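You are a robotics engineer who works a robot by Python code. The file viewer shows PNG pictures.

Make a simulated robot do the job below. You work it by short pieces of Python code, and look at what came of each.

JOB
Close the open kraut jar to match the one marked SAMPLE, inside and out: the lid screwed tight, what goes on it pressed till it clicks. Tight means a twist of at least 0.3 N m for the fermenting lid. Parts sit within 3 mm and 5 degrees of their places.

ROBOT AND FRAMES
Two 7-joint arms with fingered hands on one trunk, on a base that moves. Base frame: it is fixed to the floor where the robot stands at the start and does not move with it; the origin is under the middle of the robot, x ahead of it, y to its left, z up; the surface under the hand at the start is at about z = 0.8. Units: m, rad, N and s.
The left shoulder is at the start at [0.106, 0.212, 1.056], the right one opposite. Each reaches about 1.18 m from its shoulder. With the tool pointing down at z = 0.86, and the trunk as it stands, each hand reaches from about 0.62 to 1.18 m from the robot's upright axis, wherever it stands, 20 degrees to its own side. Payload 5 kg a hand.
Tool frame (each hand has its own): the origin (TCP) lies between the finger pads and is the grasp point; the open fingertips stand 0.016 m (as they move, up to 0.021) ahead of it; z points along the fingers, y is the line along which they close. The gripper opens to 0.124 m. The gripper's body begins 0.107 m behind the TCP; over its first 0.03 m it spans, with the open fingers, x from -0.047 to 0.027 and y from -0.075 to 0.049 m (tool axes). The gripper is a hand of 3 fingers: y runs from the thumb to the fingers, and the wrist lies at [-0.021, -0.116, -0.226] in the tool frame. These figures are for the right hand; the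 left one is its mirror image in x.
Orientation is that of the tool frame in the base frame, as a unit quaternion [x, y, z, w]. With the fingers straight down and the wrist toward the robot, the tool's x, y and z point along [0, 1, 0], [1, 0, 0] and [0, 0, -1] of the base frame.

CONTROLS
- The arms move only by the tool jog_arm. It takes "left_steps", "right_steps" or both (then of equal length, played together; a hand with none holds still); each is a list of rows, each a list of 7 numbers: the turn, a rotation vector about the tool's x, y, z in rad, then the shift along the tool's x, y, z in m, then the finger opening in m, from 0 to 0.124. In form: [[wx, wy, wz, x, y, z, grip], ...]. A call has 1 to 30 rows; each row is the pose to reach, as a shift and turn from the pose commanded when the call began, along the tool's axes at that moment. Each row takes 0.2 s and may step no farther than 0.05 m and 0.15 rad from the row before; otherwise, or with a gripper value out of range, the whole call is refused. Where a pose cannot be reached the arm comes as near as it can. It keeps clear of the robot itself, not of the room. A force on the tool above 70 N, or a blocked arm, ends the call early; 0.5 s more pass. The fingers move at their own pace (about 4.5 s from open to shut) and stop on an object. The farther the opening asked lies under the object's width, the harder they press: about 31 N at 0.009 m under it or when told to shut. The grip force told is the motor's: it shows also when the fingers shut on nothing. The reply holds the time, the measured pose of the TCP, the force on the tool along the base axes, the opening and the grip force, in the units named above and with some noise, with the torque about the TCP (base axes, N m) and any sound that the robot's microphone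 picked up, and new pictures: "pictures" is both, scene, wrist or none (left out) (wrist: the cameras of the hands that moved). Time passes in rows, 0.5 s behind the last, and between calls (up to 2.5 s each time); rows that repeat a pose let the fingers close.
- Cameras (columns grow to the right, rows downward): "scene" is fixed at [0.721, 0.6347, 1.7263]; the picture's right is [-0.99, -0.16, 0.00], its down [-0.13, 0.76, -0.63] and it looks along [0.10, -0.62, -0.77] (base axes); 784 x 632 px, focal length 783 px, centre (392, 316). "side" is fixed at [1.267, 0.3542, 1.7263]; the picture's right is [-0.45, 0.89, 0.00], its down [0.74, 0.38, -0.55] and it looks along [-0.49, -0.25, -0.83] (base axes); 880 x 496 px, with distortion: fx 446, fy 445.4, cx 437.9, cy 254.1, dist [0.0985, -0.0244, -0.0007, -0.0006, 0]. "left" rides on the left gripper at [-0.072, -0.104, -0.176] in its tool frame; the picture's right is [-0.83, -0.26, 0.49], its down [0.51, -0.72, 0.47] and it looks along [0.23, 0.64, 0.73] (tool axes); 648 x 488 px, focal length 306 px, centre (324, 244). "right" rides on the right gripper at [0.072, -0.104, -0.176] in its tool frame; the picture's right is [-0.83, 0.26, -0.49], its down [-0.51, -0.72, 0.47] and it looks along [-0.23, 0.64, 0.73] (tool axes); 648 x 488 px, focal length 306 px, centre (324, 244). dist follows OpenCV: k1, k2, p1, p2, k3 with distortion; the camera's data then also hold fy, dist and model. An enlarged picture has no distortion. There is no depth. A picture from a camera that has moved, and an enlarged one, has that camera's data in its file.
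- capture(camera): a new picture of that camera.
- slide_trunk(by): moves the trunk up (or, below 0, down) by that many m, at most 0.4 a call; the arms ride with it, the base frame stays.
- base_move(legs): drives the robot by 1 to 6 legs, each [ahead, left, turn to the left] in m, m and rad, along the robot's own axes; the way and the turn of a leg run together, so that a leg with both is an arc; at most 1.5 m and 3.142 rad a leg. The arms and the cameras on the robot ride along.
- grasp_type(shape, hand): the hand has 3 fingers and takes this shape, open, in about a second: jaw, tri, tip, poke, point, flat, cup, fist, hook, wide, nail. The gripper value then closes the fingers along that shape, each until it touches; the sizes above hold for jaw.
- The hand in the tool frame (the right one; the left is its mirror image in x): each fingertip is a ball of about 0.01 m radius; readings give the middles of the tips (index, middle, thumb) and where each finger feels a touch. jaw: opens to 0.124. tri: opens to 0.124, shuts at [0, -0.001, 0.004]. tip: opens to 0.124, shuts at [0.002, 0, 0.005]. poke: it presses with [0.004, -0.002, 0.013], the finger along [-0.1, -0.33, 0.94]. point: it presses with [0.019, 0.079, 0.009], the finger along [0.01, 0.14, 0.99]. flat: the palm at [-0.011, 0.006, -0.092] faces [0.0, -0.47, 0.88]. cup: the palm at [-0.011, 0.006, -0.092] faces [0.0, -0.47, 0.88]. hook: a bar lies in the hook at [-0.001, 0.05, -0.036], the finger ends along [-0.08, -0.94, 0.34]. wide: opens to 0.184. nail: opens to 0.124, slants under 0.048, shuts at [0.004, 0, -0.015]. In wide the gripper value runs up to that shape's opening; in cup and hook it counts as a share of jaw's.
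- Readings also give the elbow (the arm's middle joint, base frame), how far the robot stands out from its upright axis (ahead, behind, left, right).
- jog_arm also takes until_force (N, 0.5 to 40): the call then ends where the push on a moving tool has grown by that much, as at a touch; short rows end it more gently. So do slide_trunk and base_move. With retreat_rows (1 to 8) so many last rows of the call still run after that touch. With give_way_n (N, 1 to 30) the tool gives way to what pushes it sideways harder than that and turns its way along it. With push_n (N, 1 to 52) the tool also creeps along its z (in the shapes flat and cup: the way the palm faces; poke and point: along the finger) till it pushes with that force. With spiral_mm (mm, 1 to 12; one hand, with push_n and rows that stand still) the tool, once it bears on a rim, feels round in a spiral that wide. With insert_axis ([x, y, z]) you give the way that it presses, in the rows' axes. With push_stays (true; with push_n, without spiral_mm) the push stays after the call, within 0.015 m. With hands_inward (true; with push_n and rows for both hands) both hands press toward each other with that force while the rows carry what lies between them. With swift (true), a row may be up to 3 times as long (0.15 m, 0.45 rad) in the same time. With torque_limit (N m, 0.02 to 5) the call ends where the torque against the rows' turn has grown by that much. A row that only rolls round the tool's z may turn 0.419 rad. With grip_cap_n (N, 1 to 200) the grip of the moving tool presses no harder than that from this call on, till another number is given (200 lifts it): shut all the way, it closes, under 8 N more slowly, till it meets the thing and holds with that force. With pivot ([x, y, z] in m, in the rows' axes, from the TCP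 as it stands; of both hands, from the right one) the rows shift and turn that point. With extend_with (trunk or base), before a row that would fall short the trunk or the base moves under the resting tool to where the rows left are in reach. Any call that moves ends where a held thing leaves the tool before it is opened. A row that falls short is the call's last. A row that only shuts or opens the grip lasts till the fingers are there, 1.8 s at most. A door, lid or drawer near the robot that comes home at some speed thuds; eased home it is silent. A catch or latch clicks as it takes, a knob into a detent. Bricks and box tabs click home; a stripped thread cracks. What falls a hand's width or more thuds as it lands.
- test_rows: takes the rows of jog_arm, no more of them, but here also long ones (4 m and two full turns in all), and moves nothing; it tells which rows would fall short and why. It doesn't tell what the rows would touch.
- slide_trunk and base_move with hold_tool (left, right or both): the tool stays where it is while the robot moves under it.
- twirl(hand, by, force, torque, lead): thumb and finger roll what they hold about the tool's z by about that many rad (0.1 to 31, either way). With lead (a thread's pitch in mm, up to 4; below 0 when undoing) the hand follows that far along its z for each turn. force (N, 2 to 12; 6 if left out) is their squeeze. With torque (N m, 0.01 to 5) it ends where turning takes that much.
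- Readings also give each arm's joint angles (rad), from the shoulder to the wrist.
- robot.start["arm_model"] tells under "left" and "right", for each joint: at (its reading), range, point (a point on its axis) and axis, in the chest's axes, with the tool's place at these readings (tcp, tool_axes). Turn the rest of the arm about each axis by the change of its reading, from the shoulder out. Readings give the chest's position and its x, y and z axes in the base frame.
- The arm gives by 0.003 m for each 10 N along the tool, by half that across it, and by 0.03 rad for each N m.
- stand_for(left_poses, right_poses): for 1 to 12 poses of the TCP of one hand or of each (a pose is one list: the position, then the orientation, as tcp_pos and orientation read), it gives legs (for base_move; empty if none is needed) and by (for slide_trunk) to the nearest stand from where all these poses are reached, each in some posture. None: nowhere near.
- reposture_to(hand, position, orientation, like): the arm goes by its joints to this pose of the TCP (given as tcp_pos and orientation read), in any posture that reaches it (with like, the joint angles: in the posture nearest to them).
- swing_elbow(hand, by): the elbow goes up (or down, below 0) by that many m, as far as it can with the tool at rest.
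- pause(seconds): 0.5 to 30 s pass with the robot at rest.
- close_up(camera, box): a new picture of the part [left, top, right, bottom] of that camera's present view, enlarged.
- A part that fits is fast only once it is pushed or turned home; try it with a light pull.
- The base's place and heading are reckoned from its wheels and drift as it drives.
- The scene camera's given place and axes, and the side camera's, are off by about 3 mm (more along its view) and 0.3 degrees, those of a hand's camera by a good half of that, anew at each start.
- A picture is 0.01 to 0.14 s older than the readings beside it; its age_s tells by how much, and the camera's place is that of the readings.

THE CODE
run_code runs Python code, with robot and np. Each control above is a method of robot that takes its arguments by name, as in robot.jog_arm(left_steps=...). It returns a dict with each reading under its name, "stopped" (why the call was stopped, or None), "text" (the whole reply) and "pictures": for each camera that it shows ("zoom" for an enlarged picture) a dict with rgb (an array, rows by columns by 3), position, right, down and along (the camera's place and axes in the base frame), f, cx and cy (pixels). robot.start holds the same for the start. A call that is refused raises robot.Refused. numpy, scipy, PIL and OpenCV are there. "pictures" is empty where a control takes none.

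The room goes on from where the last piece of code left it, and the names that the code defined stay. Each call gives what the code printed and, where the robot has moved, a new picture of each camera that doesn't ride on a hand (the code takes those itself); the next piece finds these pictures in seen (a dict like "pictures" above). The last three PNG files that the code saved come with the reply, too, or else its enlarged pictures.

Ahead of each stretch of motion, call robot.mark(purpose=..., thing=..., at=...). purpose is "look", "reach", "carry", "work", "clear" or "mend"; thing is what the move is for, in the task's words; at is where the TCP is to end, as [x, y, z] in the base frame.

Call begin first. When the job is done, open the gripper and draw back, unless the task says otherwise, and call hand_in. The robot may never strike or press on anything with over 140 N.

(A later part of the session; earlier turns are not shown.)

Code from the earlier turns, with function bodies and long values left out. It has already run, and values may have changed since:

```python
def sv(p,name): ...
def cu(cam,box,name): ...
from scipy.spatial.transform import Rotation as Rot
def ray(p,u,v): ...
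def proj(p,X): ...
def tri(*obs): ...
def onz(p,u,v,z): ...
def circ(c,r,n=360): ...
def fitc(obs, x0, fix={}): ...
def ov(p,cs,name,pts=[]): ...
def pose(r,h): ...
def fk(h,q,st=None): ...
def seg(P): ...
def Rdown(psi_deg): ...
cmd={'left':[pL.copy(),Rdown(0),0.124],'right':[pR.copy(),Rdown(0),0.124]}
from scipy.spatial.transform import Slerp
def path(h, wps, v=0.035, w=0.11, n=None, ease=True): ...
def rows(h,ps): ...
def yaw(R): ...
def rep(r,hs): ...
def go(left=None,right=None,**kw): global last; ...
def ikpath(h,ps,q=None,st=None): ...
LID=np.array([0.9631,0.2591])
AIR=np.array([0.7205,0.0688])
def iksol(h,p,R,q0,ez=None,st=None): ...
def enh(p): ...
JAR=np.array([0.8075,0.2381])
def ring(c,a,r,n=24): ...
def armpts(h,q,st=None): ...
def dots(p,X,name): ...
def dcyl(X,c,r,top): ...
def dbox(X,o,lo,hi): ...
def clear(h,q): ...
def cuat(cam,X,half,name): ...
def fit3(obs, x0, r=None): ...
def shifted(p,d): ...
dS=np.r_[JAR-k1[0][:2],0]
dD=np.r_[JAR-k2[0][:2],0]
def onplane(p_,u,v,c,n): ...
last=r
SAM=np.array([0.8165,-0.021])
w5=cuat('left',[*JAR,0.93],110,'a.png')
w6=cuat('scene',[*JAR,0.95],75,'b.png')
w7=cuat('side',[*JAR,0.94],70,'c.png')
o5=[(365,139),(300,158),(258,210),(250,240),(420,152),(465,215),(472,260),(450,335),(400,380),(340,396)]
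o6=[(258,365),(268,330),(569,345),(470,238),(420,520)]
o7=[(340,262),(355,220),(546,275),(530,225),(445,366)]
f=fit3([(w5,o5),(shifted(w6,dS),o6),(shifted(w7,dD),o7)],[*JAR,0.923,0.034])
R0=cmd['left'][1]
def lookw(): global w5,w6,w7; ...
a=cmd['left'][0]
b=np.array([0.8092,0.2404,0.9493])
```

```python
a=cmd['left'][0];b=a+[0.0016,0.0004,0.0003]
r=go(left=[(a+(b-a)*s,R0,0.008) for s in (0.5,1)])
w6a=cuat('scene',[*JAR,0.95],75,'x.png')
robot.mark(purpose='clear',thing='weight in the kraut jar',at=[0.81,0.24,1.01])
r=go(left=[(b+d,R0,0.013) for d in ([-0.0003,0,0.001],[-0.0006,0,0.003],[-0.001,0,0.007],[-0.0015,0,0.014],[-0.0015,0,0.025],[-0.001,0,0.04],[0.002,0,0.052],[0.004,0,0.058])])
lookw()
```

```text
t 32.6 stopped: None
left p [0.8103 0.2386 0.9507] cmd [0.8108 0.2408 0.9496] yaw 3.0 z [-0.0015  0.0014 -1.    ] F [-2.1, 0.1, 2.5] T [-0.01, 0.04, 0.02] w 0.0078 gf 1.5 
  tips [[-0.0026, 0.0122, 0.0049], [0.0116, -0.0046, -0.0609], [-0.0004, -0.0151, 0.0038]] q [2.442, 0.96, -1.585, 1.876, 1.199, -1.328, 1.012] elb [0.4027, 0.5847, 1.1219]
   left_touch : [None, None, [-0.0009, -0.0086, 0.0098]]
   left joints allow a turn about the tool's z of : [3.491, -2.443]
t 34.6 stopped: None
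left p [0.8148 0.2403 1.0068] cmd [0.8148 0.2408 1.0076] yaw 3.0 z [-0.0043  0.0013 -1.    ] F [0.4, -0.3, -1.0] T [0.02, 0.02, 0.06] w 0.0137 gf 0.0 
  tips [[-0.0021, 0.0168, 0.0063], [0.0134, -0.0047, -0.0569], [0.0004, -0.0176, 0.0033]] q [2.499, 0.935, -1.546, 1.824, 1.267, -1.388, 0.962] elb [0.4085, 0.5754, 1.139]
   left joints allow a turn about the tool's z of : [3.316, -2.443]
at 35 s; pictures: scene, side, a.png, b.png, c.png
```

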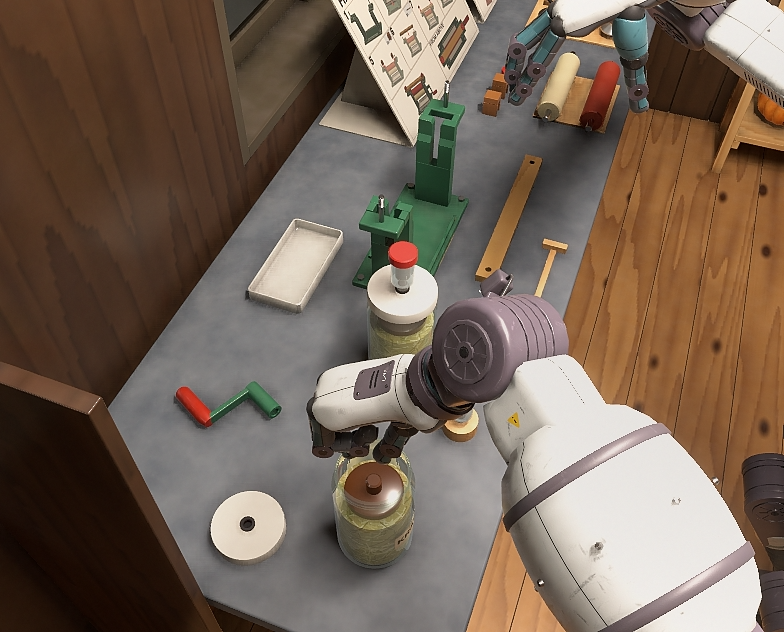

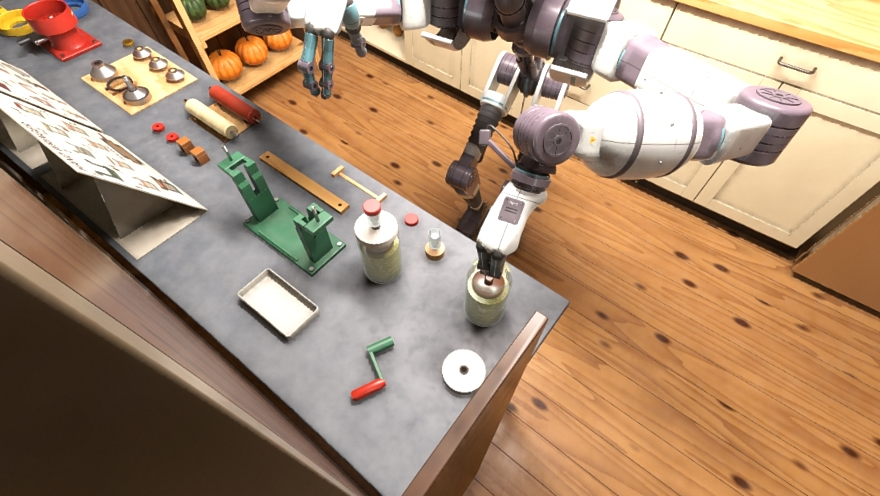

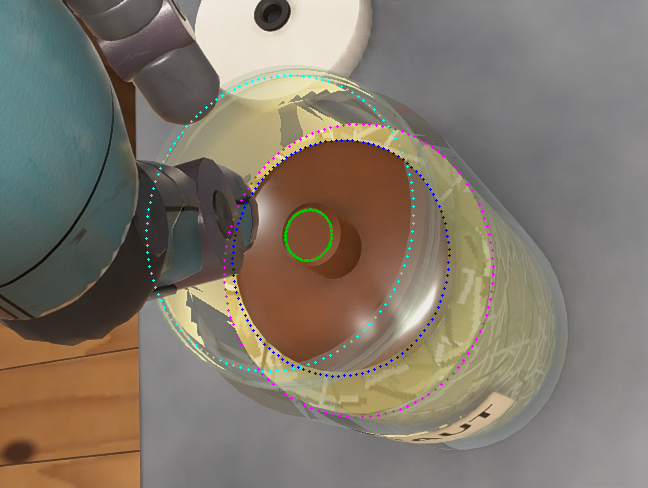

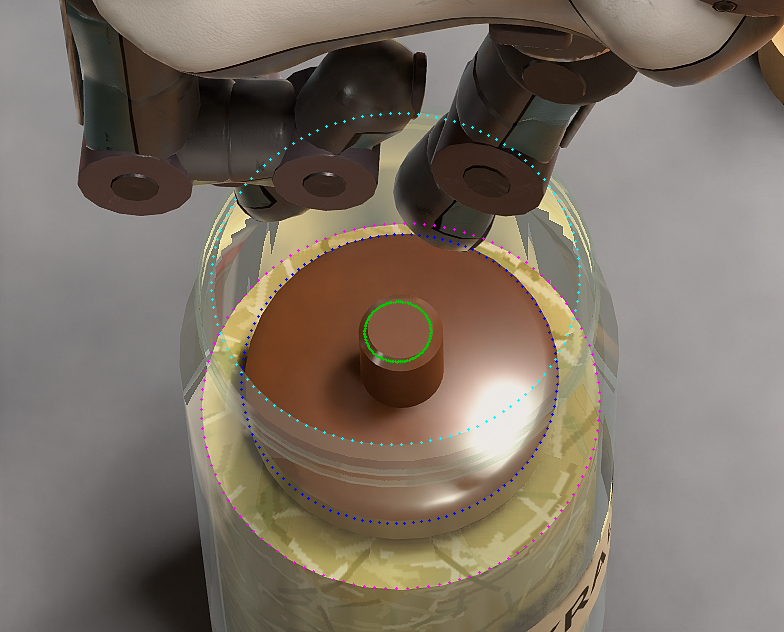

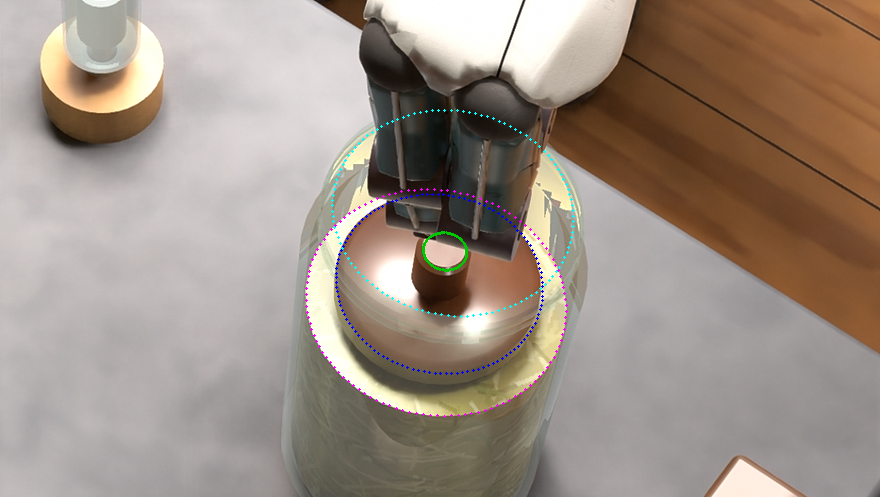

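```python
def minclear(h,o): 
    cs=[clear(h,x[0]) for x in o];return {k:float(min(c[k] for c in cs)) for k in cs[0]}
for psi in (-10,-20,-30,-40):
    ps=path('left',[([0.90,0.248,1.01],Rdown(psi*0.5),0.11),([*LID,0.93],Rdown(psi),0.11),([*LID,0.817],Rdown(psi),0.11)])
    o=ikpath('left',ps);print(psi,o[-1][0],o[-1][1][3],minclear('left',o))
def Rside(a,pit):
    a=np.radians(a);pit=np.radians(pit)
    z=np.array([np.cos(a)*np.cos(pit),np.sin(a)*np.cos(pit),-np.sin(pit)]);y=np.array([np.sin(a),-np.cos(a),0]);return np.stack([np.cross(y,z),y,z],1)
for a in (20,30,40):
  for pit in (15,25):
    Rh=Rside(a,pit);ph=np.array([*JAR,0.868])
    ps=path('right',[([0.62,0.03,1.02],Slerp([0,1],Rot.from_matrix([Rdown(0),Rh]))(0.6).as_matrix(),0.124),(ph-Rh[:,2]*0.09,Rh,0.124),(ph,Rh,0.124)],v=0.04,w=0.12)
    o=ikpath('right',ps);print(a,pit,len(ps),o[-1][0],o[-1][1][3],o[-1][1][5],max(x[2] for x in o),minclear('right',o))
    print(robot.test_rows(right_steps=rows('right',ps))['text'])
```

```text
-10 [ 2.2244  0.7819 -1.5953  1.3911  1.2608 -0.9679  0.5364] [0.4702 0.5234 1.0542] {'jar': 0.011, 'sample': 0.17, 'panel': 0.076, 'table': 0.159}
-20 [ 2.202   0.7848 -1.5586  1.3487  1.3942 -0.9326  0.2686] [0.4692 0.5245 1.0474] {'jar': 0.01, 'sample': 0.189, 'panel': 0.064, 'table': 0.159}
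-30 [ 2.1776  0.7768 -1.516   1.2924  1.538  -0.9342 -0.0113] [0.4714 0.5216 1.0399] {'jar': 0.01, 'sample': 0.21, 'panel': 0.051, 'table': 0.159}
-40 [ 2.1527  0.7572 -1.4684  1.2225  1.6736 -0.9746 -0.287 ] [0.4769 0.5145 1.0321] {'jar': 0.01, 'sample': 0.226, 'panel': 0.038, 'table': 0.159}
20 15 21 [ 1.1938 -0.2805 -0.8613  1.6481 -0.9871 -1.518   2.3377] [ 0.3568 -0.053   0.6797] [0.558  0.2705 0.9058] 0.04067144560497808 {'jar': 0.125, 'sample': 0.165, 'panel': 0.351, 'table': 0.068}
right hand would fall short: row 13, 14, 15, 16, 17, 18, 19, 20, 21 (row 13: joint 6, 7 at its end (1 is at the shoulder); short by 0.026 m and 0.07 rad; another posture of the arm reaches the last pose; with extend_with the robot looks for a place from which the rows are in reach)
right fingertips at the last pose, as now bent (base frame): [[0.838, 0.173, 0.876], [0.833, 0.17, 0.851], [0.785, 0.306, 0.868]]
20 25 20 [ 1.9902 -0.0137 -1.5716  1.6437  0.131  -1.9801  3.0013] [ 0.5699 -0.1691  0.9438] [0.5674 0.2739 0.944 ] 0.04239511846158148 {'jar': 0.113, 'sample': 0.115, 'panel': 0.329, 'table': 0.067}
right hand would fall short: row 13, 14, 15, 16, 17, 18, 19 (row 13: joint 6, 7 at its end (1 is at the shoulder); short by 0.039 m and 0.105 rad; another posture of the arm reaches the last pose; with extend_with the robot looks for a place from which the rows are in reach)
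right fingertips at the last pose, as now bent (base frame): [[0.839, 0.174, 0.874], [0.83, 0.169, 0.851], [0.785, 0.306, 0.867]]
30 15 20 [ 1.9073  0.0847 -1.5724  1.7468 -0.1121 -1.7975  3.002 ] [ 0.5607 -0.2163  0.9051] [0.5562 0.2267 0.9058] 5.6710797423873214e-05 {'jar': 0.125, 'sample': 0.12, 'panel': 0.362, 'table': 0.027}
every row is in reach
right fingertips at the last pose, as now bent (base frame): [[0.849, 0.179, 0.876], [0.844, 0.176, 0.851], [0.774, 0.301, 0.868]]
30 25 19 [ 2.0422  0.0729 -1.6244  1.7417  0.171  -1.8185  2.9961] [ 0.5766 -0.2107  0.9659] [0.5648 0.2316 0.944 ] 9.514993679785269e-05 {'jar': 0.113, 'sample': 0.106, 'panel': 0.341, 'table': 0.075}
every row is in reach
right fingertips at the last pose, as now bent (base frame): [[0.85, 0.18, 0.874], [0.842, 0.174, 0.851], [0.773, 0.301, 0.867]]
40 15 19 [ 1.7357  0.1603 -1.3941  1.8198 -0.2449 -1.5761  2.7842] [ 0.5296 -0.2531  0.8361] [0.562  0.1832 0.9058] 6.132915148638883e-05 {'jar': 0.125, 'sample': 0.13, 'panel': 0.371, 'table': 0.0}
every row is in reach
right fingertips at the last pose, as now bent (base frame): [[0.858, 0.187, 0.876], [0.855, 0.183, 0.851], [0.763, 0.294, 0.868]]
40 25 19 [ 1.8276  0.1489 -1.4063  1.8149 -0.0303 -1.6546  2.7011] [ 0.5483 -0.2475  0.8753] [0.5696 0.1896 0.944 ] 6.211131733051987e-05 {'jar': 0.113, 'sample': 0.118, 'panel': 0.351, 'table': 0.0}
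every row is in reach
right fingertips at the last pose, as now bent (base frame): [[0.859, 0.188, 0.874], [0.852, 0.181, 0.851], [0.763, 0.294, 0.867]]
at 35 s; pictures: scene, side
```

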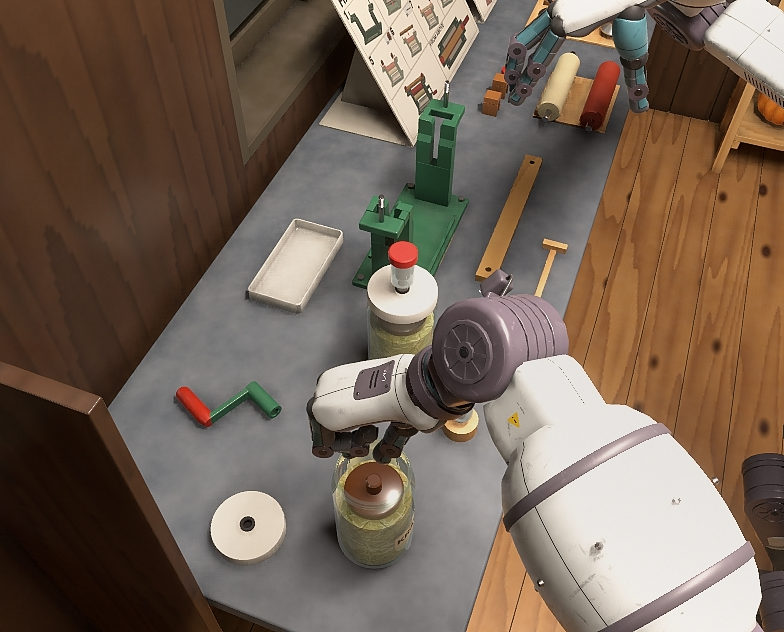

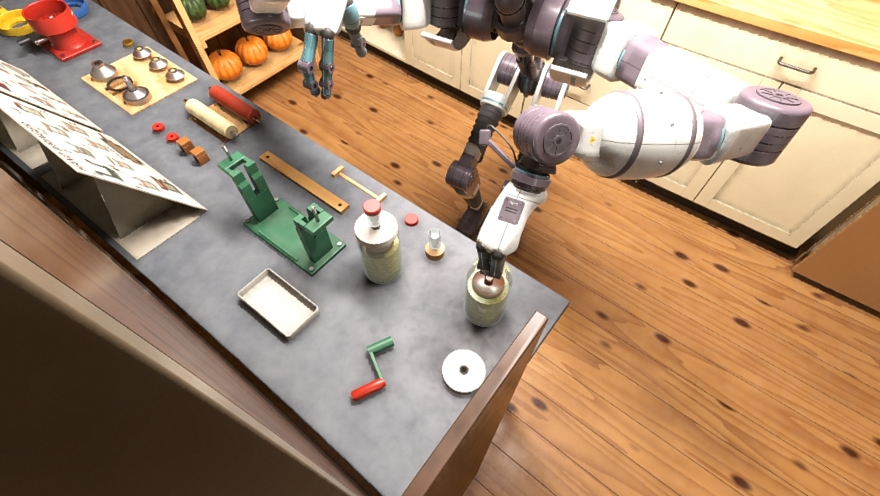

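```python
def handpts(h,p,R,g=0.124):
    s=1 if h=='right' else -1;k=(g+0.02)/0.144
    ch=[[(0.008,0.0375,-0.098),(0.009,0.035+0.018*k,-0.043),(0.009,0.071*k,0.005)],[(-0.018,0.04,-0.1),(-0.016,0.045+0.033*k,-0.05),(-0.016,0.02+0.06*k,-0.014),(-0.016,0.072*k,0.005)],[(0.005,-0.0365,-0.1165),(0,-0.035-0.02*k,-0.06),(0,-0.072*k,0.003)]]
    o=[]
    for c in ch:
        c=np.array(c)
        for i in range(len(c)-1): o+= [(*(c[i]+(c[i+1]-c[i])*t),0.013) for t in np.linspace(0,1,5)]
    for t in np.linspace(0,1,7):
        for x in (-0.022,0.008): o.append((x,0.03-0.105*t,-0.105-0.07*t,0.022))
    o=np.array(o);o[:,0]*=s
    return o[:,:3]@R.T+p,o[:,3]
def hclear(h,p,R,g=0.124):
    X,r_=handpts(h,p,R,g)
    def dc(c,r,top): return round(float((np.hypot(np.maximum(np.linalg.norm(X[:,:2]-c,axis=1)-r,0),np.maximum(X[:,2]-top,0))-r_).min()),3)
    return dict(air=dc(AIR,0.016,0.887),jar=dc(JAR,0.047,0.968),sample=dc(SAM,0.047,1.04),table=round(float((X[:,2]-r_).min()-0.801),3),
      lidhand=round(float((np.hypot(np.maximum(np.linalg.norm(X[:,:2]-JAR,axis=1)-0.08,0),np.maximum(0.955-X[:,2],0))-r_).min()),3))
qR0=np.array(last['right_joint angles'])
for a,pit in ((40,25),(45,28),(50,30),(55,30)):
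    Rh=Rside(a,pit);ph=np.array([*JAR,0.86])
    print(a,pit,hclear('right',ph,Rh),hclear('right',ph-Rh[:,2]*0.05,Rh),hclear('right',ph-Rh[:,2]*0.1,Rh),hclear('right',ph-Rh[:,2]*0.15,Rh))
    for ez in (0.98,1.04):
        q,P,e=iksol('right',ph,Rh,np.array([2.1,0.15,-1.7,1.8,0.2,-1.6,2.7]),ez);print('   ',q,P[3],P[5],round(e,4),minclear('right',[(q,)]))
```

```text
40 25 {'air': 0.045, 'jar': 0.002, 'sample': 0.106, 'table': 0.029, 'lidhand': 0.023} {'air': 0.017, 'jar': 0.02, 'sample': 0.081, 'table': 0.051, 'lidhand': 0.036} {'air': 0.014, 'jar': 0.049, 'sample': 0.067, 'table': 0.072, 'lidhand': 0.041} {'air': 0.014, 'jar': 0.086, 'sample': 0.064, 'table': 0.093, 'lidhand': 0.058}
    [ 2.0752  0.157  -1.673   1.8104  0.1746 -1.6294  2.9801] [ 0.5774 -0.2511  0.98  ] [0.5696 0.1896 0.936 ] 0.0 {'jar': 0.11, 'sample': 0.103, 'panel': 0.351, 'table': 0.074}
    [ 2.0772  0.1568 -1.6749  1.8104  0.1763 -1.629   2.982 ] [ 0.5776 -0.251   0.9809] [0.5696 0.1896 0.9361] 0.0 {'jar': 0.11, 'sample': 0.103, 'panel': 0.351, 'table': 0.074}
45 28 {'air': 0.044, 'jar': 0.002, 'sample': 0.106, 'table': 0.03, 'lidhand': 0.017} {'air': 0.017, 'jar': 0.019, 'sample': 0.078, 'table': 0.053, 'lidhand': 0.031} {'air': 0.025, 'jar': 0.047, 'sample': 0.058, 'table': 0.076, 'lidhand': 0.036} {'air': 0.027, 'jar': 0.083, 'sample': 0.051, 'table': 0.1, 'lidhand': 0.053}
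    [ 2.0724  0.196  -1.6446  1.8308  0.2092 -1.5444  2.8865] [ 0.5755 -0.2697  0.98  ] [0.5778 0.1721 0.9471] 0.0 {'jar': 0.107, 'sample': 0.099, 'panel': 0.348, 'table': 0.079}
    [ 2.1649  0.185  -1.7396  1.8308  0.2741 -1.5208  2.982 ] [ 0.5809 -0.2648  1.0203] [0.5778 0.1721 0.9471] 0.0 {'jar': 0.107, 'sample': 0.097, 'panel': 0.348, 'table': 0.085}
50 30 {'air': 0.043, 'jar': 0.002, 'sample': 0.101, 'table': 0.03, 'lidhand': 0.013} {'air': 0.019, 'jar': 0.019, 'sample': 0.076, 'table': 0.055, 'lidhand': 0.027} {'air': 0.034, 'jar': 0.045, 'sample': 0.05, 'table': 0.08, 'lidhand': 0.032} {'air': 0.041, 'jar': 0.08, 'sample': 0.036, 'table': 0.105, 'lidhand': 0.049}
    [ 2.0701  0.2333 -1.6242  1.8457  0.2363 -1.455   2.8051] [ 0.573  -0.2873  0.98  ] [0.5864 0.1548 0.9543] 0.0 {'jar': 0.105, 'sample': 0.097, 'panel': 0.346, 'table': 0.083}
    [ 2.2083  0.2162 -1.7687  1.8457  0.3172 -1.415   2.9468] [ 0.58   -0.2798  1.04  ] [0.5864 0.1548 0.9543] 0.0 {'jar': 0.105, 'sample': 0.094, 'panel': 0.346, 'table': 0.09}
55 30 {'air': 0.038, 'jar': 0.002, 'sample': 0.095, 'table': 0.03, 'lidhand': 0.013} {'air': 0.02, 'jar': 0.019, 'sample': 0.071, 'table': 0.055, 'lidhand': 0.027} {'air': 0.034, 'jar': 0.045, 'sample': 0.044, 'table': 0.08, 'lidhand': 0.032} {'air': 0.051, 'jar': 0.08, 'sample': 0.022, 'table': 0.105, 'lidhand': 0.049}
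    [ 2.0686  0.2724 -1.6201  1.8592  0.2379 -1.3512  2.7593] [ 0.5696 -0.3058  0.98  ] [0.5945 0.1358 0.9543] 0.0 {'jar': 0.105, 'sample': 0.094, 'panel': 0.349, 'table': 0.083}
    [ 2.2082  0.2556 -1.7688  1.8592  0.3021 -1.3123  2.904 ] [ 0.577  -0.2985  1.04  ] [0.5945 0.1358 0.9543] 0.0 {'jar': 0.105, 'sample': 0.091, 'panel': 0.349, 'table': 0.089}
at 35 s; pictures: none, as the robot has not moved
```

```python
PL_=-24
Rl=Rdown(PL_);pl_=np.array([*LID,0])-Rl[:,0]*0.0017
robot.mark(purpose='reach',thing='fermenting lid',at=[float(pl_[0]),float(pl_[1]),0.818])
r=robot.grasp_type(shape='jaw',hand='left');last=r;cmd['left'][2]=0.124
ps=path('left',[([0.885,0.248,1.012],Rdown(-8),0.11),(pl_+[0,0,0.97],Rdown(-22),0.11),(pl_+[0,0,0.85],Rl,0.11)],v=0.028)
r=go(left=ps,grip_cap_n=200)
print(clear('left',r['left_joint angles']))
l1=cuat('left',[*LID,0.82],110,'a.png');l2=cuat('right',[*JAR,0.99],90,'b.png')
ov(l1,[[*LID,0.8188,0.045],[*LID,0.8212,0.009]],'c.png')
```

```text
t 38.4 stopped: None
left p [0.9635 0.2563 0.8504] cmd [0.9624 0.2575 0.85  ] yaw -23.8 z [-0.0005  0.0044 -1.    ] F [-0.7, -0.6, -0.4] T [0.04, 0.01, 0.0] w 0.1088 gf 0.0 
  tips [[-0.0084, 0.0641, 0.0051], [0.0156, 0.0652, 0.0058], [0.0002, -0.0659, 0.0034]] q [2.224, 0.78, -1.517, 1.332, 1.452, -0.983, 0.166] elb [0.4704, 0.5206, 1.056]
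   left joints allow a turn about the tool's z of : [1.396, -2.618]
{'jar': np.float64(0.044), 'sample': np.float64(0.2), 'panel': np.float64(0.06), 'table': np.float64(0.189)}
at 38 s; pictures: scene, side, a.png, b.png, c.png
```

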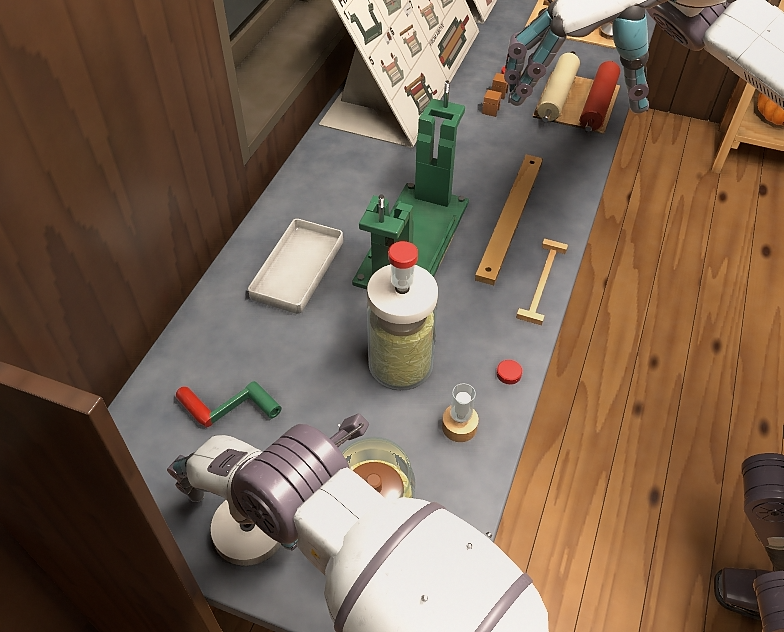

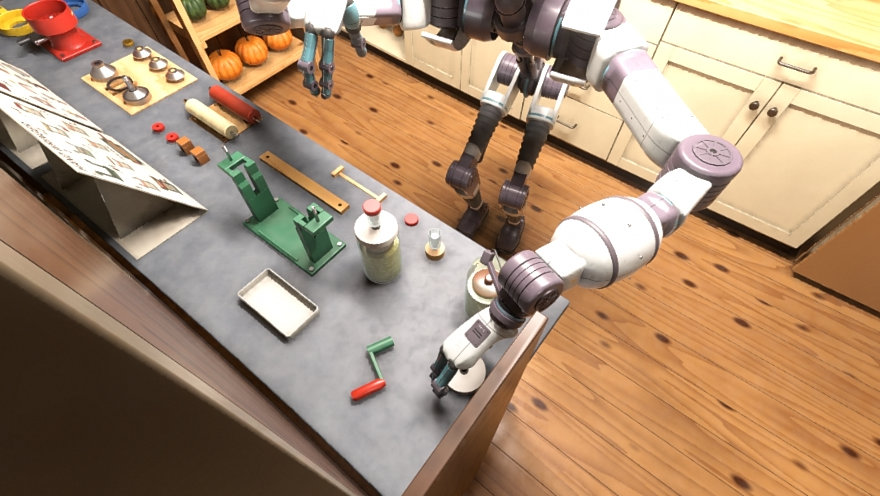

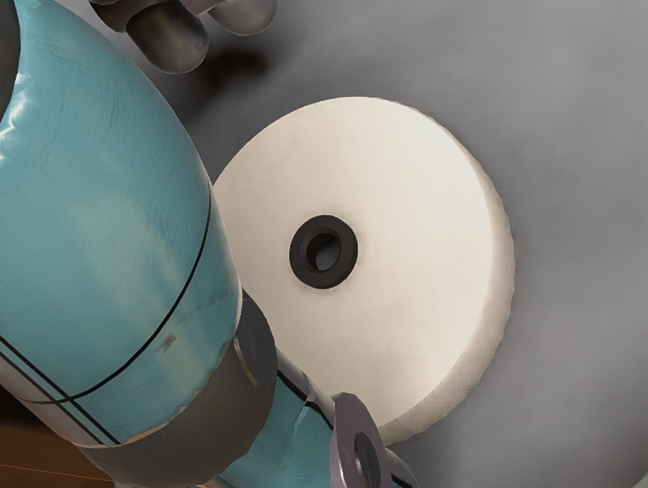

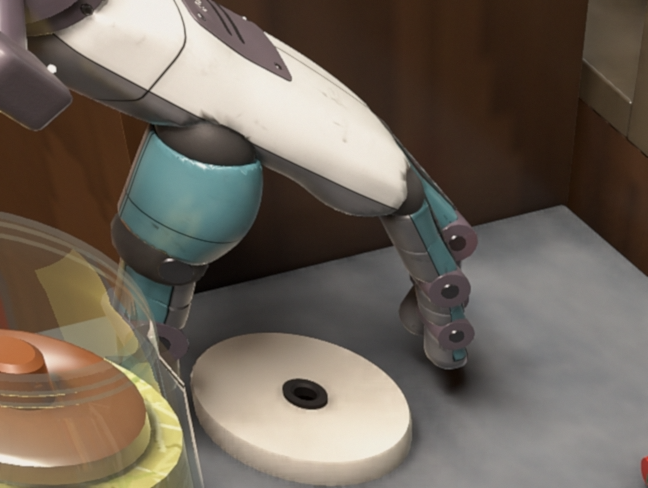

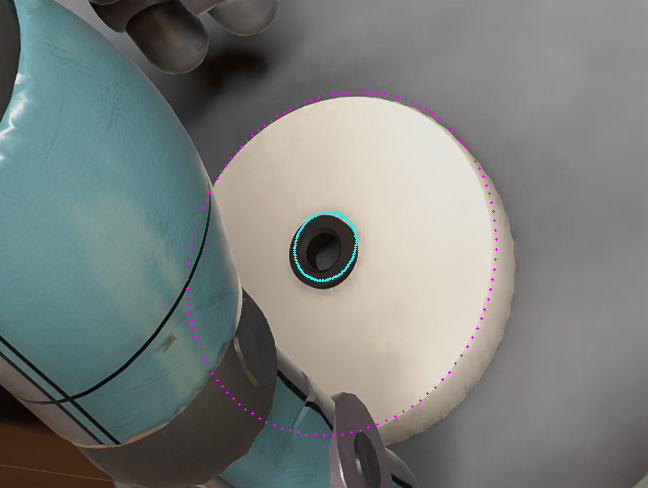

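```python
b=pl_+[-0.001,0.001,0]
r=go(left=[(b+[0,0,z],Rl,0.104) for z in (0.845,0.840,0.835,0.830,0.826,0.823,0.821,0.8195,0.818)],until_force=4)
if not r['stopped']:
    r=go(left=[(cmd['left'][0],Rl,0.080)]*2,grip_cap_n=20)
l1=cuat('left',[*LID,0.82],130,'a.png');l2=cuat('right',[*LID,0.86],70,'b.png')
```

```text
t 40.6 stopped: None
left p [0.9624 0.2582 0.819 ] cmd [0.9614 0.2585 0.818 ] yaw -23.8 z [-0.0005  0.0044 -1.    ] F [0.6, 0.1, 0.3] T [0.03, 0.01, 0.01] w 0.1032 gf 0.1 
  tips [[-0.0095, 0.0611, 0.0051], [0.0149, 0.0614, 0.0047], [-0.0007, -0.0626, 0.0036]] q [2.196, 0.784, -1.541, 1.335, 1.44, -0.934, 0.171] elb [0.4659, 0.5229, 1.0461]
   left joints allow a turn about the tool's z of : [1.396, -2.618]
t 42.2 stopped: None
left p [0.9625 0.2582 0.8194] cmd [0.9614 0.2585 0.818 ] yaw -23.8 z [-0.0005  0.0044 -1.    ] F [-1.1, 0.1, -0.3] T [-0.02, 0.02, -0.03] w 0.0839 gf 13.5 
  tips [[-0.0089, 0.0507, 0.0047], [0.0156, 0.0522, 0.0057], [0.0, -0.0526, 0.004]] q [2.196, 0.784, -1.541, 1.335, 1.44, -0.935, 0.171] elb [0.4659, 0.5229, 1.0461]
   left_mean force : [-0.02, 0.11, 0.05]
   left_touch : [[-0.0063, 0.044, 0.0046], [0.0152, 0.0436, 0.0042], [0.0001, -0.0443, 0.0037]]
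   right_mean force : [-0.26, 0.08, -0.02]
   left joints allow a turn about the tool's z of : [1.396, -2.618]
at 42 s; pictures: scene, side, a.png, b.png
```

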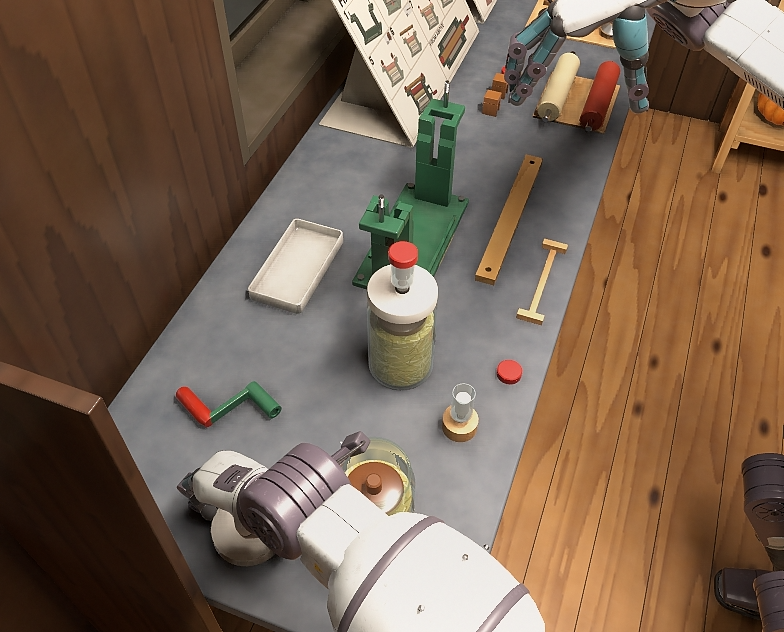

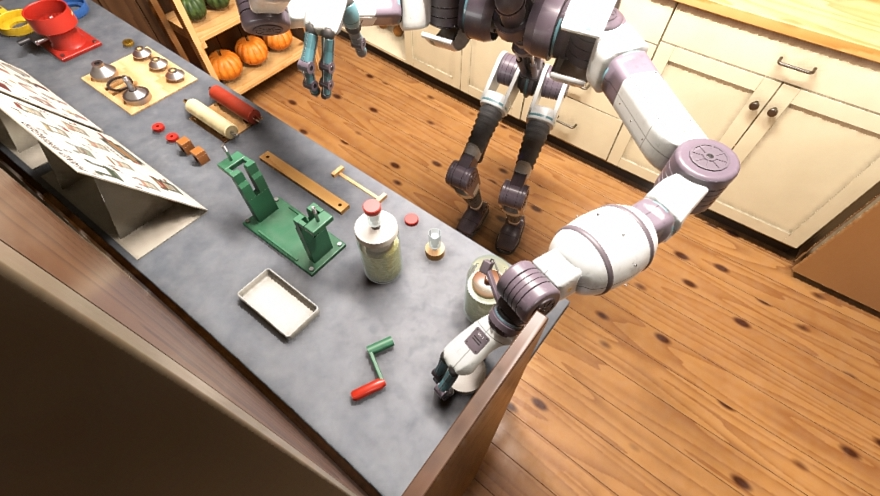

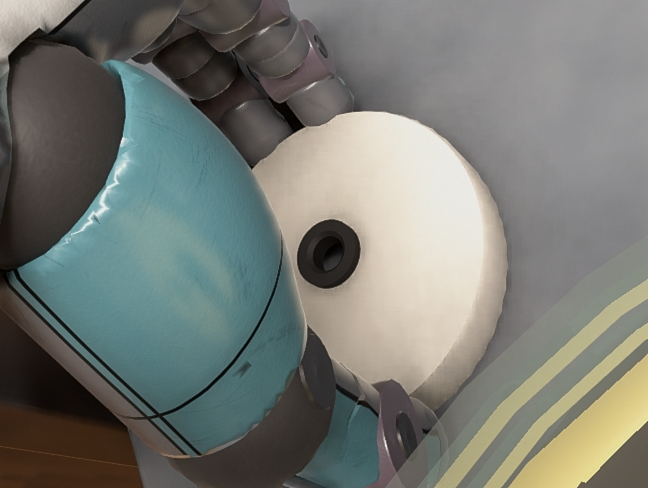

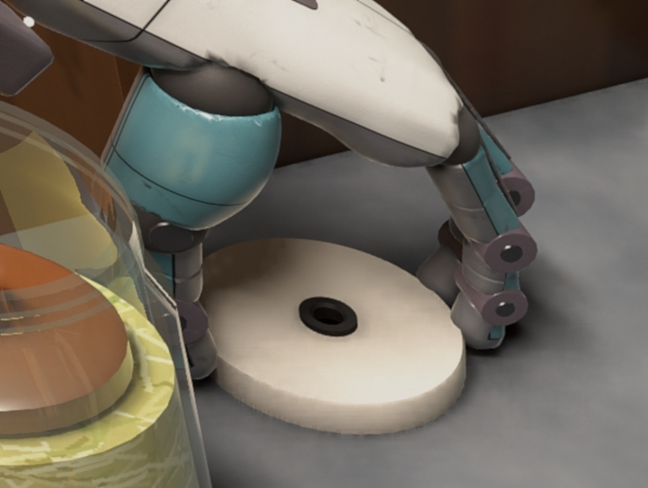

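```python
p,R=pose(last,'left');G0=onz(l1,327,252,0.8212);lid_t=R.T@(G0-p);print(G0,lid_t)
gl=0.078
def lidpose(psi,z):
    R=Rdown(psi);return np.array([*JAR,z])-R@[lid_t[0],lid_t[1],0],R
P0=cmd['left'][0]
PSI0=115
pa,Ra=lidpose(PSI0,1.0)
psL=path('left',[(P0+[0,0,0.06],Rl,gl),([0.945,0.255,1.0],Rdown(5),gl),([0.87,0.245,1.025],Rdown(60),gl),(pa,Ra,gl)],v=0.03,w=0.115,n=30)
oL=ikpath('left',psL);print(oL[-1][0],oL[-1][1][3],minclear('left',oL),max(x[2] for x in oL))
turn=[(*lidpose(s,0.975),gl) for s in np.arange(PSI0,-171,-5)]
oT=ikpath('left',turn,oL[-1][0])
Rh=Rside(50,28);ph=np.array([*JAR,0.858])-Rh[:,2]*0.001;ppre=ph-Rh[:,2]*0.075+[0,0,0.02]
for mid,s in (([0.66,0.03,1.08],0.6),([0.64,0.05,1.05],0.4),([0.68,0.0,1.13],0.8)):
    psR=path('right',[(mid,Slerp([0,1],Rot.from_matrix([Rdown(0),Rh]))(s).as_matrix(),0.124),(ppre,Rh,0.124)],n=30)
    oR=ikpath('right',psR+[(ph,Rh,0.124)]);print(oR[-1][0],oR[-1][1][3],minclear('right',oR),max(x[2] for x in oR))
from scipy.spatial import cKDTree
qh,Ph,e=iksol('right',ph,Rh,np.array([2.1,0.15,-1.7,1.8,0.2,-1.6,2.7]),0.99)
TR=cKDTree(np.vstack([armpts('right',qh),handpts('right',ph,Rh)[0]]))
for s,x in list(zip(np.arange(PSI0,-171,-5),oT))[::3]: print(s,x[0],x[1][3],round(x[2],4),minclear('left',[x]),round(TR.query(armpts('left',x[0]))[0].min(),3))
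```

```text
[0.9602 0.2597 0.8212] [ 0.0005 -0.0027 -0.0018]
[ 2.7928  0.4612 -2.1344  1.3821  1.8593 -2.0071  2.7005] [0.4892 0.3975 1.2757] {'jar': 0.014, 'sample': 0.162, 'panel': 0.06, 'table': 0.163} 5.129844973267206e-05
[ 1.7792  0.2157 -1.3375  1.8535  0.026  -1.4798  2.5403] [ 0.5369 -0.2799  0.8568] {'jar': 0.107, 'sample': 0.114, 'panel': 0.352, 'table': 0.0} 8.571419216920653e-05
[ 1.7767  0.2151 -1.3349  1.8535  0.0244 -1.4799  2.5376] [ 0.5365 -0.2796  0.8558] {'jar': 0.107, 'sample': 0.114, 'panel': 0.352, 'table': 0.0} 5.246931082015198e-05
[ 1.7867  0.2174 -1.3453  1.8535  0.0307 -1.4796  2.5483] [ 0.5381 -0.2806  0.8598] {'jar': 0.107, 'sample': 0.113, 'panel': 0.352, 'table': 0.0} 5.394523436996944e-05
115 [ 2.7686  0.4665 -2.142   1.4017  1.8505 -1.9786  2.722 ] [0.4937 0.4    1.2656] 0.0 {'jar': 0.16, 'sample': 0.142, 'panel': 0.17, 'table': 0.317} 0.146
100 [ 2.7959  0.5027 -2.1375  1.5044  1.7267 -1.9046  2.5254] [0.4818 0.4157 1.2725] 0.0 {'jar': 0.16, 'sample': 0.14, 'panel': 0.201, 'table': 0.317} 0.142
85 [ 2.8216  0.549  -2.133   1.6036  1.6111 -1.8142  2.3324] [0.4678 0.4355 1.2767] 0.0 {'jar': 0.16, 'sample': 0.148, 'panel': 0.231, 'table': 0.317} 0.14
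70 [ 2.8434  0.6047 -2.1276  1.6937  1.5061 -1.709   2.1378] [0.4521 0.4587 1.2771] 0.0 {'jar': 0.16, 'sample': 0.15, 'panel': 0.248, 'table': 0.317} 0.139
55 [ 2.859   0.6684 -2.1201  1.7696  1.4165 -1.5902  1.9356] [0.4352 0.4842 1.273 ] 0.0 {'jar': 0.16, 'sample': 0.145, 'panel': 0.253, 'table': 0.317} 0.127
40 [ 2.8664  0.7372 -2.1089  1.8265  1.3506 -1.4592  1.7188] [0.4177 0.5106 1.2641] 0.0 {'jar': 0.16, 'sample': 0.152, 'panel': 0.254, 'table': 0.317} 0.119
25 [ 2.8642  0.8063 -2.093   1.8604  1.3205 -1.3191  1.4799] [0.4007 0.5355 1.2511] 0.0 {'jar': 0.16, 'sample': 0.17, 'panel': 0.25, 'table': 0.317} 0.116
10 [ 2.8518  0.8692 -2.0717  1.8689  1.3403 -1.1777  1.2094] [0.3859 0.5569 1.2358] 0.0 {'jar': 0.16, 'sample': 0.194, 'panel': 0.243, 'table': 0.317} 0.119
-5 [ 2.8285  0.9196 -2.0438  1.8513  1.4233 -1.0497  0.8966] [0.3751 0.5729 1.2201] 0.0 {'jar': 0.16, 'sample': 0.222, 'panel': 0.232, 'table': 0.317} 0.127
-20 [ 2.7907  0.9531 -2.0041  1.809   1.5734 -0.9594  0.5355] [0.3705 0.583  1.2047] 0.0 {'jar': 0.16, 'sample': 0.251, 'panel': 0.217, 'table': 0.317} 0.122
-35 [ 2.7339  0.9679 -1.9442  1.745   1.7693 -0.9337  0.1415] [0.3734 0.5869 1.1888] 0.0 {'jar': 0.16, 'sample': 0.279, 'panel': 0.199, 'table': 0.317} 0.123
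-50 [ 2.6631  0.962  -1.8681  1.6635  1.9658 -0.982  -0.2442] [0.3837 0.5846 1.1731] 0.0 {'jar': 0.16, 'sample': 0.299, 'panel': 0.175, 'table': 0.317} 0.133
-65 [ 2.5947  0.9348 -1.7942  1.5696  2.1274 -1.09   -0.5881] [0.4    0.5759 1.16  ] 0.0 {'jar': 0.16, 'sample': 0.305, 'panel': 0.15, 'table': 0.314} 0.151
-80 [ 2.5398  0.8894 -1.7356  1.4686  2.2436 -1.236  -0.884 ] [0.4204 0.5611 1.1507] 0.0 {'jar': 0.16, 'sample': 0.306, 'panel': 0.122, 'table': 0.307} 0.172
-95 [ 2.5003  0.8308 -1.6949  1.366   2.3176 -1.4022 -1.1418] [0.4429 0.5411 1.1449] 0.0 {'jar': 0.16, 'sample': 0.303, 'panel': 0.093, 'table': 0.302} 0.194
-110 [ 2.4738  0.7648 -1.6696  1.268   2.3554 -1.5754 -1.3749] [0.4653 0.5173 1.142 ] 0.0 {'jar': 0.16, 'sample': 0.295, 'panel': 0.065, 'table': 0.298} 0.189
-125 [ 2.4573  0.6971 -1.6561  1.1814  2.3612 -1.7452 -1.5958] [0.4859 0.4915 1.141 ] 0.0 {'jar': 0.16, 'sample': 0.282, 'panel': 0.042, 'table': 0.295} 0.18
-140 [ 2.4483  0.6332 -1.6513  1.1136  2.3373 -1.9025 -1.8144] [0.5032 0.4661 1.1415] 0.0 {'jar': 0.154, 'sample': 0.267, 'panel': 0.032, 'table': 0.295} 0.168
-155 [ 2.4935  0.5731 -1.7517  1.0718  2.3406 -2.0071 -2.0714] [0.5137 0.4416 1.1596] 0.0 {'jar': 0.152, 'sample': 0.248, 'panel': 0.042, 'table': 0.305} 0.161
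-170 [ 2.6475  0.4821 -2.0888  1.0611  2.4517 -2.006  -2.4275] [0.5132 0.406  1.2177] 0.0 {'jar': 0.16, 'sample': 0.229, 'panel': 0.065, 'table': 0.317} 0.168
at 42 s; pictures: none, as the robot has not moved
```

```python
qp,Pp,e=iksol('right',ppre,Rh,qh,1.025);print(qp,Pp[3],Pp[5],e)
qR0=np.array(last['right_joint angles'])
TL=cKDTree(armpts('left',last['left_joint angles']))
for s in np.linspace(0,1,11):
    q=qR0+(qp-qR0)*s;t,Rt,P,A=fk('right',q,last);print(t,hclear('right',t,Rt),minclear('right',[(q,)]),round(TL.query(armpts('right',q))[0].min(),3))
o=ikpath('right',[(ppre+(ph-ppre)*s,Rh,0.124) for s in np.linspace(0,1,6)],qp);print(o[-1][0],o[-1][1][3],minclear('right',o),[hclear('right',ppre+(ph-ppre)*s,Rh)['air'] for s in np.linspace(0,1,6)])
print(TL.query(armpts('right',o[-1][0]))[0].min())
```

```text
[ 2.1672  0.3472 -1.6339  2.0523  0.2931 -1.527   2.8655] [ 0.5666 -0.3407  1.025 ] [0.5413 0.1009 1.0008] 8.740771806063057e-09
[ 0.6323 -0.1821  1.171 ] {'air': 0.347, 'jar': 0.413, 'sample': 0.177, 'table': 0.352, 'lidhand': 0.331} {'jar': 0.539, 'sample': 0.402, 'panel': 0.646, 'table': 0.235} 0.541
[ 0.6673 -0.1456  1.1451] {'air': 0.312, 'jar': 0.373, 'sample': 0.131, 'table': 0.326, 'lidhand': 0.297} {'jar': 0.484, 'sample': 0.353, 'panel': 0.589, 'table': 0.227} 0.486
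[ 0.699  -0.1093  1.1183] {'air': 0.266, 'jar': 0.334, 'sample': 0.087, 'table': 0.296, 'lidhand': 0.266} {'jar': 0.432, 'sample': 0.307, 'panel': 0.539, 'table': 0.22} 0.436
[ 0.7268 -0.0731  1.0912] {'air': 0.212, 'jar': 0.282, 'sample': 0.048, 'table': 0.267, 'lidhand': 0.227} {'jar': 0.384, 'sample': 0.263, 'panel': 0.495, 'table': 0.212} 0.388
[ 0.7499 -0.0367  1.0642] {'air': 0.164, 'jar': 0.225, 'sample': 0.014, 'table': 0.239, 'lidhand': 0.176} {'jar': 0.34, 'sample': 0.226, 'panel': 0.46, 'table': 0.205} 0.343
[ 0.768  -0.0001  1.0376] {'air': 0.127, 'jar': 0.171, 'sample': -0.013, 'table': 0.212, 'lidhand': 0.129} {'jar': 0.299, 'sample': 0.197, 'panel': 0.433, 'table': 0.199} 0.304
[0.7803 0.0369 1.0116] {'air': 0.1, 'jar': 0.122, 'sample': -0.013, 'table': 0.186, 'lidhand': 0.085} {'jar': 0.263, 'sample': 0.175, 'panel': 0.413, 'table': 0.192} 0.269
[0.7864 0.0744 0.9864] {'air': 0.083, 'jar': 0.079, 'sample': -0.013, 'table': 0.162, 'lidhand': 0.046} {'jar': 0.226, 'sample': 0.159, 'panel': 0.401, 'table': 0.186} 0.238
[0.786  0.1121 0.9617] {'air': 0.088, 'jar': 0.047, 'sample': -0.013, 'table': 0.139, 'lidhand': 0.014} {'jar': 0.196, 'sample': 0.151, 'panel': 0.397, 'table': 0.18} 0.211
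[0.7787 0.1497 0.9376] {'air': 0.072, 'jar': 0.03, 'sample': 0.023, 'table': 0.111, 'lidhand': 0.012} {'jar': 0.178, 'sample': 0.138, 'panel': 0.401, 'table': 0.16} 0.192
[0.7644 0.1867 0.9137] {'air': 0.035, 'jar': 0.032, 'sample': 0.061, 'table': 0.083, 'lidhand': 0.019} {'jar': 0.174, 'sample': 0.135, 'panel': 0.411, 'table': 0.132} 0.184
[ 2.1067  0.2357 -1.6796  1.8533  0.2231 -1.4367  2.8837] [ 0.5751 -0.2886  0.9941] {'jar': 0.107, 'sample': 0.098, 'panel': 0.352, 'table': 0.083} [0.035, 0.026, 0.022, 0.025, 0.03, 0.04]
0.12319293535796405
at 42 s; pictures: none, as the robot has not moved
```

```python
for pm,sr,ez in (([0.665,0.08,1.00],0.85,1.08),([0.64,0.03,1.03],0.75,1.10),([0.68,0.11,0.97],0.95,1.06)):
    pm=np.array(pm);Rm=Slerp([0,1],Rot.from_matrix([Rdown(0),Rh]))(sr).as_matrix()
    qm,Pp,e=iksol('right',pm,Rm,qh,ez);print(pm,qm,Pp[3],Pp[5],e)
    L=[fk('right',qR0+(qm-qR0)*s,last) for s in np.linspace(0,1,11)]
    print('  ',[hclear('right',t,Rt)['sample'] for t,Rt,P,A in L],max(t[0] for t,*_ in L))
    sv_=cmd['right'];cmd['right']=[pm,Rm,0.124]
    ps=path('right',[(ppre,Rh,0.124),(ph,Rh,0.124)],v=0.022)
    cmd['right']=sv_
    o=ikpath('right',ps,qm);print('  ',o[-1][0],o[-1][1][3],minclear('right',o),{k:min(hclear('right',*x[:2])[k] for x in ps) for k in ('air','jar','sample')})
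```

```text
[0.665 0.08  1.   ] [ 2.2776  0.5879 -1.4602  2.3848  0.5943 -1.6328  2.6341] [ 0.5227 -0.4473  1.08  ] [ 0.4559 -0.0106  1.1131] 3.317875401978601e-08
   [0.177, 0.147, 0.118, 0.09, 0.064, 0.041, 0.022, 0.007, 0.008, 0.025, 0.045] 0.6944082263016994
   [ 2.0574  0.2397 -1.6281  1.8534  0.1946 -1.4474  2.8327] [ 0.5716 -0.2904  0.9729] {'jar': 0.107, 'sample': 0.1, 'panel': 0.352, 'table': 0.075} {'air': 0.025, 'jar': 0.002, 'sample': 0.036}
[0.64 0.03 1.03] [ 2.3247  0.7108 -1.3616  2.4461  0.7819 -1.6116  2.4578] [ 0.4885 -0.4971  1.1   ] [ 0.4412 -0.0608  1.1602] 4.7967067774423794e-08
   [0.177, 0.154, 0.132, 0.111, 0.091, 0.073, 0.057, 0.045, 0.038, 0.041, 0.053] 0.6683404332726367
   [ 2.0301  0.2408 -1.5996  1.8534  0.1787 -1.4527  2.8044] [ 0.5693 -0.2908  0.9613] {'jar': 0.107, 'sample': 0.1, 'panel': 0.352, 'table': 0.07} {'air': 0.024, 'jar': 0.002, 'sample': 0.029}
[0.68 0.11 0.97] [ 2.2372  0.5099 -1.5519  2.3415  0.434  -1.6518  2.8031] [ 0.5406 -0.4138  1.06  ] [0.4613 0.022  1.0658] 2.228303979176784e-08
   [0.177, 0.141, 0.107, 0.074, 0.044, 0.018, -0.003, -0.013, 0.0, 0.02, 0.048] 0.7147911424985872
   [ 2.092   0.2371 -1.6642  1.8534  0.2146 -1.4401  2.8684] [ 0.5741 -0.2892  0.9878] {'jar': 0.107, 'sample': 0.098, 'panel': 0.352, 'table': 0.081} {'air': 0.025, 'jar': 0.002, 'sample': 0.042}
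at 42 s; pictures: none, as the robot has not moved
```

```python
def hsam(p,R):
    X,r_=handpts('right',p,R)
    def dc(c,r,top): return float((np.hypot(np.maximum(np.linalg.norm(X[:,:2]-c,axis=1)-r,0),np.maximum(X[:,2]-top,0))-r_).min())
    return round(min(dc(SAM,0.047,0.972),dc(SAM,0.019,1.04)),3)
for pm in ([0.63,0.08,1.03],[0.65,0.11,1.03],[0.66,0.11,1.07],[0.62,0.11,1.0],[0.64,0.09,1.07]):
  for sr in (0.7,0.85,1.0):
    pm=np.array(pm);Rm=Slerp([0,1],Rot.from_matrix([Rdown(0),Rh]))(sr).as_matrix()
    qm,Pp,e=iksol('right',pm,Rm,qh,1.11)
    L=[fk('right',qR0+(qm-qR0)*s,last) for s in np.linspace(0,1,15)]
    sv_=cmd['right'];cmd['right']=[pm,Rm,0.124]
    ps=path('right',[(ppre,Rh,0.124),(ph,Rh,0.124)],v=0.022)
    cmd['right']=sv_
    o=ikpath('right',ps,qm);print(pm,sr,qm,round(e,4),min(hsam(t,Rt) for t,Rt,P,A in L),'|',o[-1][1][3],min(hsam(*x[:2]) for x in ps),min(hclear('right',*x[:2])['air'] for x in ps))
```

```text
[0.63 0.08 1.03] 0.7 [ 2.3402  0.5703 -1.3609  2.3951  0.8115 -1.6873  2.4542] 0.0 0.069 | [ 0.5689 -0.2909  0.9595] 0.043 0.023
[0.63 0.08 1.03] 0.85 [ 2.3457  0.5708 -1.4261  2.4424  0.6879 -1.7025  2.6778] 0.0 0.066 | [ 0.5733 -0.2897  0.9825] 0.043 0.023
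[0.63 0.08 1.03] 1.0 [ 2.3504  0.5514 -1.4981  2.4758  0.5621 -1.7489  2.9023] 0.0 0.062 | [ 0.5769 -0.287   1.0071] 0.044 0.023
[0.65 0.11 1.03] 0.7 [ 2.3378  0.5031 -1.3768  2.3176  0.7875 -1.6781  2.4462] 0.0 0.056 | [ 0.5689 -0.2909  0.9597] 0.047 0.022
[0.65 0.11 1.03] 0.85 [ 2.3428  0.504  -1.4392  2.3641  0.6686 -1.692   2.6707] 0.0 0.053 | [ 0.5734 -0.2896  0.9831] 0.047 0.022
[0.65 0.11 1.03] 1.0 [ 2.3474  0.4863 -1.5072  2.3961  0.5483 -1.7354  2.8956] 0.0 0.05 | [ 0.577  -0.2869  1.0078] 0.047 0.022
[0.66 0.11 1.07] 0.7 [ 2.329   0.4876 -1.2745  2.2681  0.8337 -1.7118  2.3634] 0.0 0.067 | [ 0.5647 -0.2909  0.9414] 0.046 0.021
[0.66 0.11 1.07] 0.85 [ 2.3339  0.4955 -1.3327  2.3197  0.7218 -1.7143  2.5848] 0.0 0.064 | [ 0.5698 -0.2908  0.9641] 0.046 0.021
[0.66 0.11 1.07] 1.0 [ 2.3385  0.4855 -1.3969  2.3576  0.6044 -1.7462  2.8069] 0.0 0.061 | [ 0.5742 -0.2892  0.9879] 0.046 0.021
[0.62 0.11 1.  ] 0.7 [ 2.3427  0.4942 -1.4438  2.3934  0.7552 -1.7059  2.5405] 0.0 0.063 | [ 0.5715 -0.2904  0.9726] 0.05 0.024
[0.62 0.11 1.  ] 0.85 [ 2.3478  0.487  -1.5113  2.435   0.6321 -1.7325  2.7642] 0.0 0.058 | [ 0.5755 -0.2883  0.9968] 0.05 0.024
[0.62 0.11 1.  ] 1.0 [ 2.3451  0.4605 -1.5782  2.4614  0.5085 -1.7913  2.982 ] 0.0 0.054 | [ 0.5784 -0.285   1.0203] 0.05 0.024
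[0.64 0.09 1.07] 0.7 [ 2.3294  0.5281 -1.2556  2.3322  0.8581 -1.7332  2.3788] 0.0 0.079 | [ 0.5646 -0.2909  0.9409] 0.044 0.022
[0.64 0.09 1.07] 0.85 [ 2.3345  0.5354 -1.3151  2.3842  0.7438 -1.7374  2.5983] 0.0 0.076 | [ 0.5697 -0.2908  0.9633] 0.044 0.022
[0.64 0.09 1.07] 1.0 [ 2.3392  0.5239 -1.3815  2.4229  0.6233 -1.7719  2.8188] 0.0 0.073 | [ 0.574  -0.2893  0.987 ] 0.044 0.022
at 42 s; pictures: none, as the robot has not moved
```

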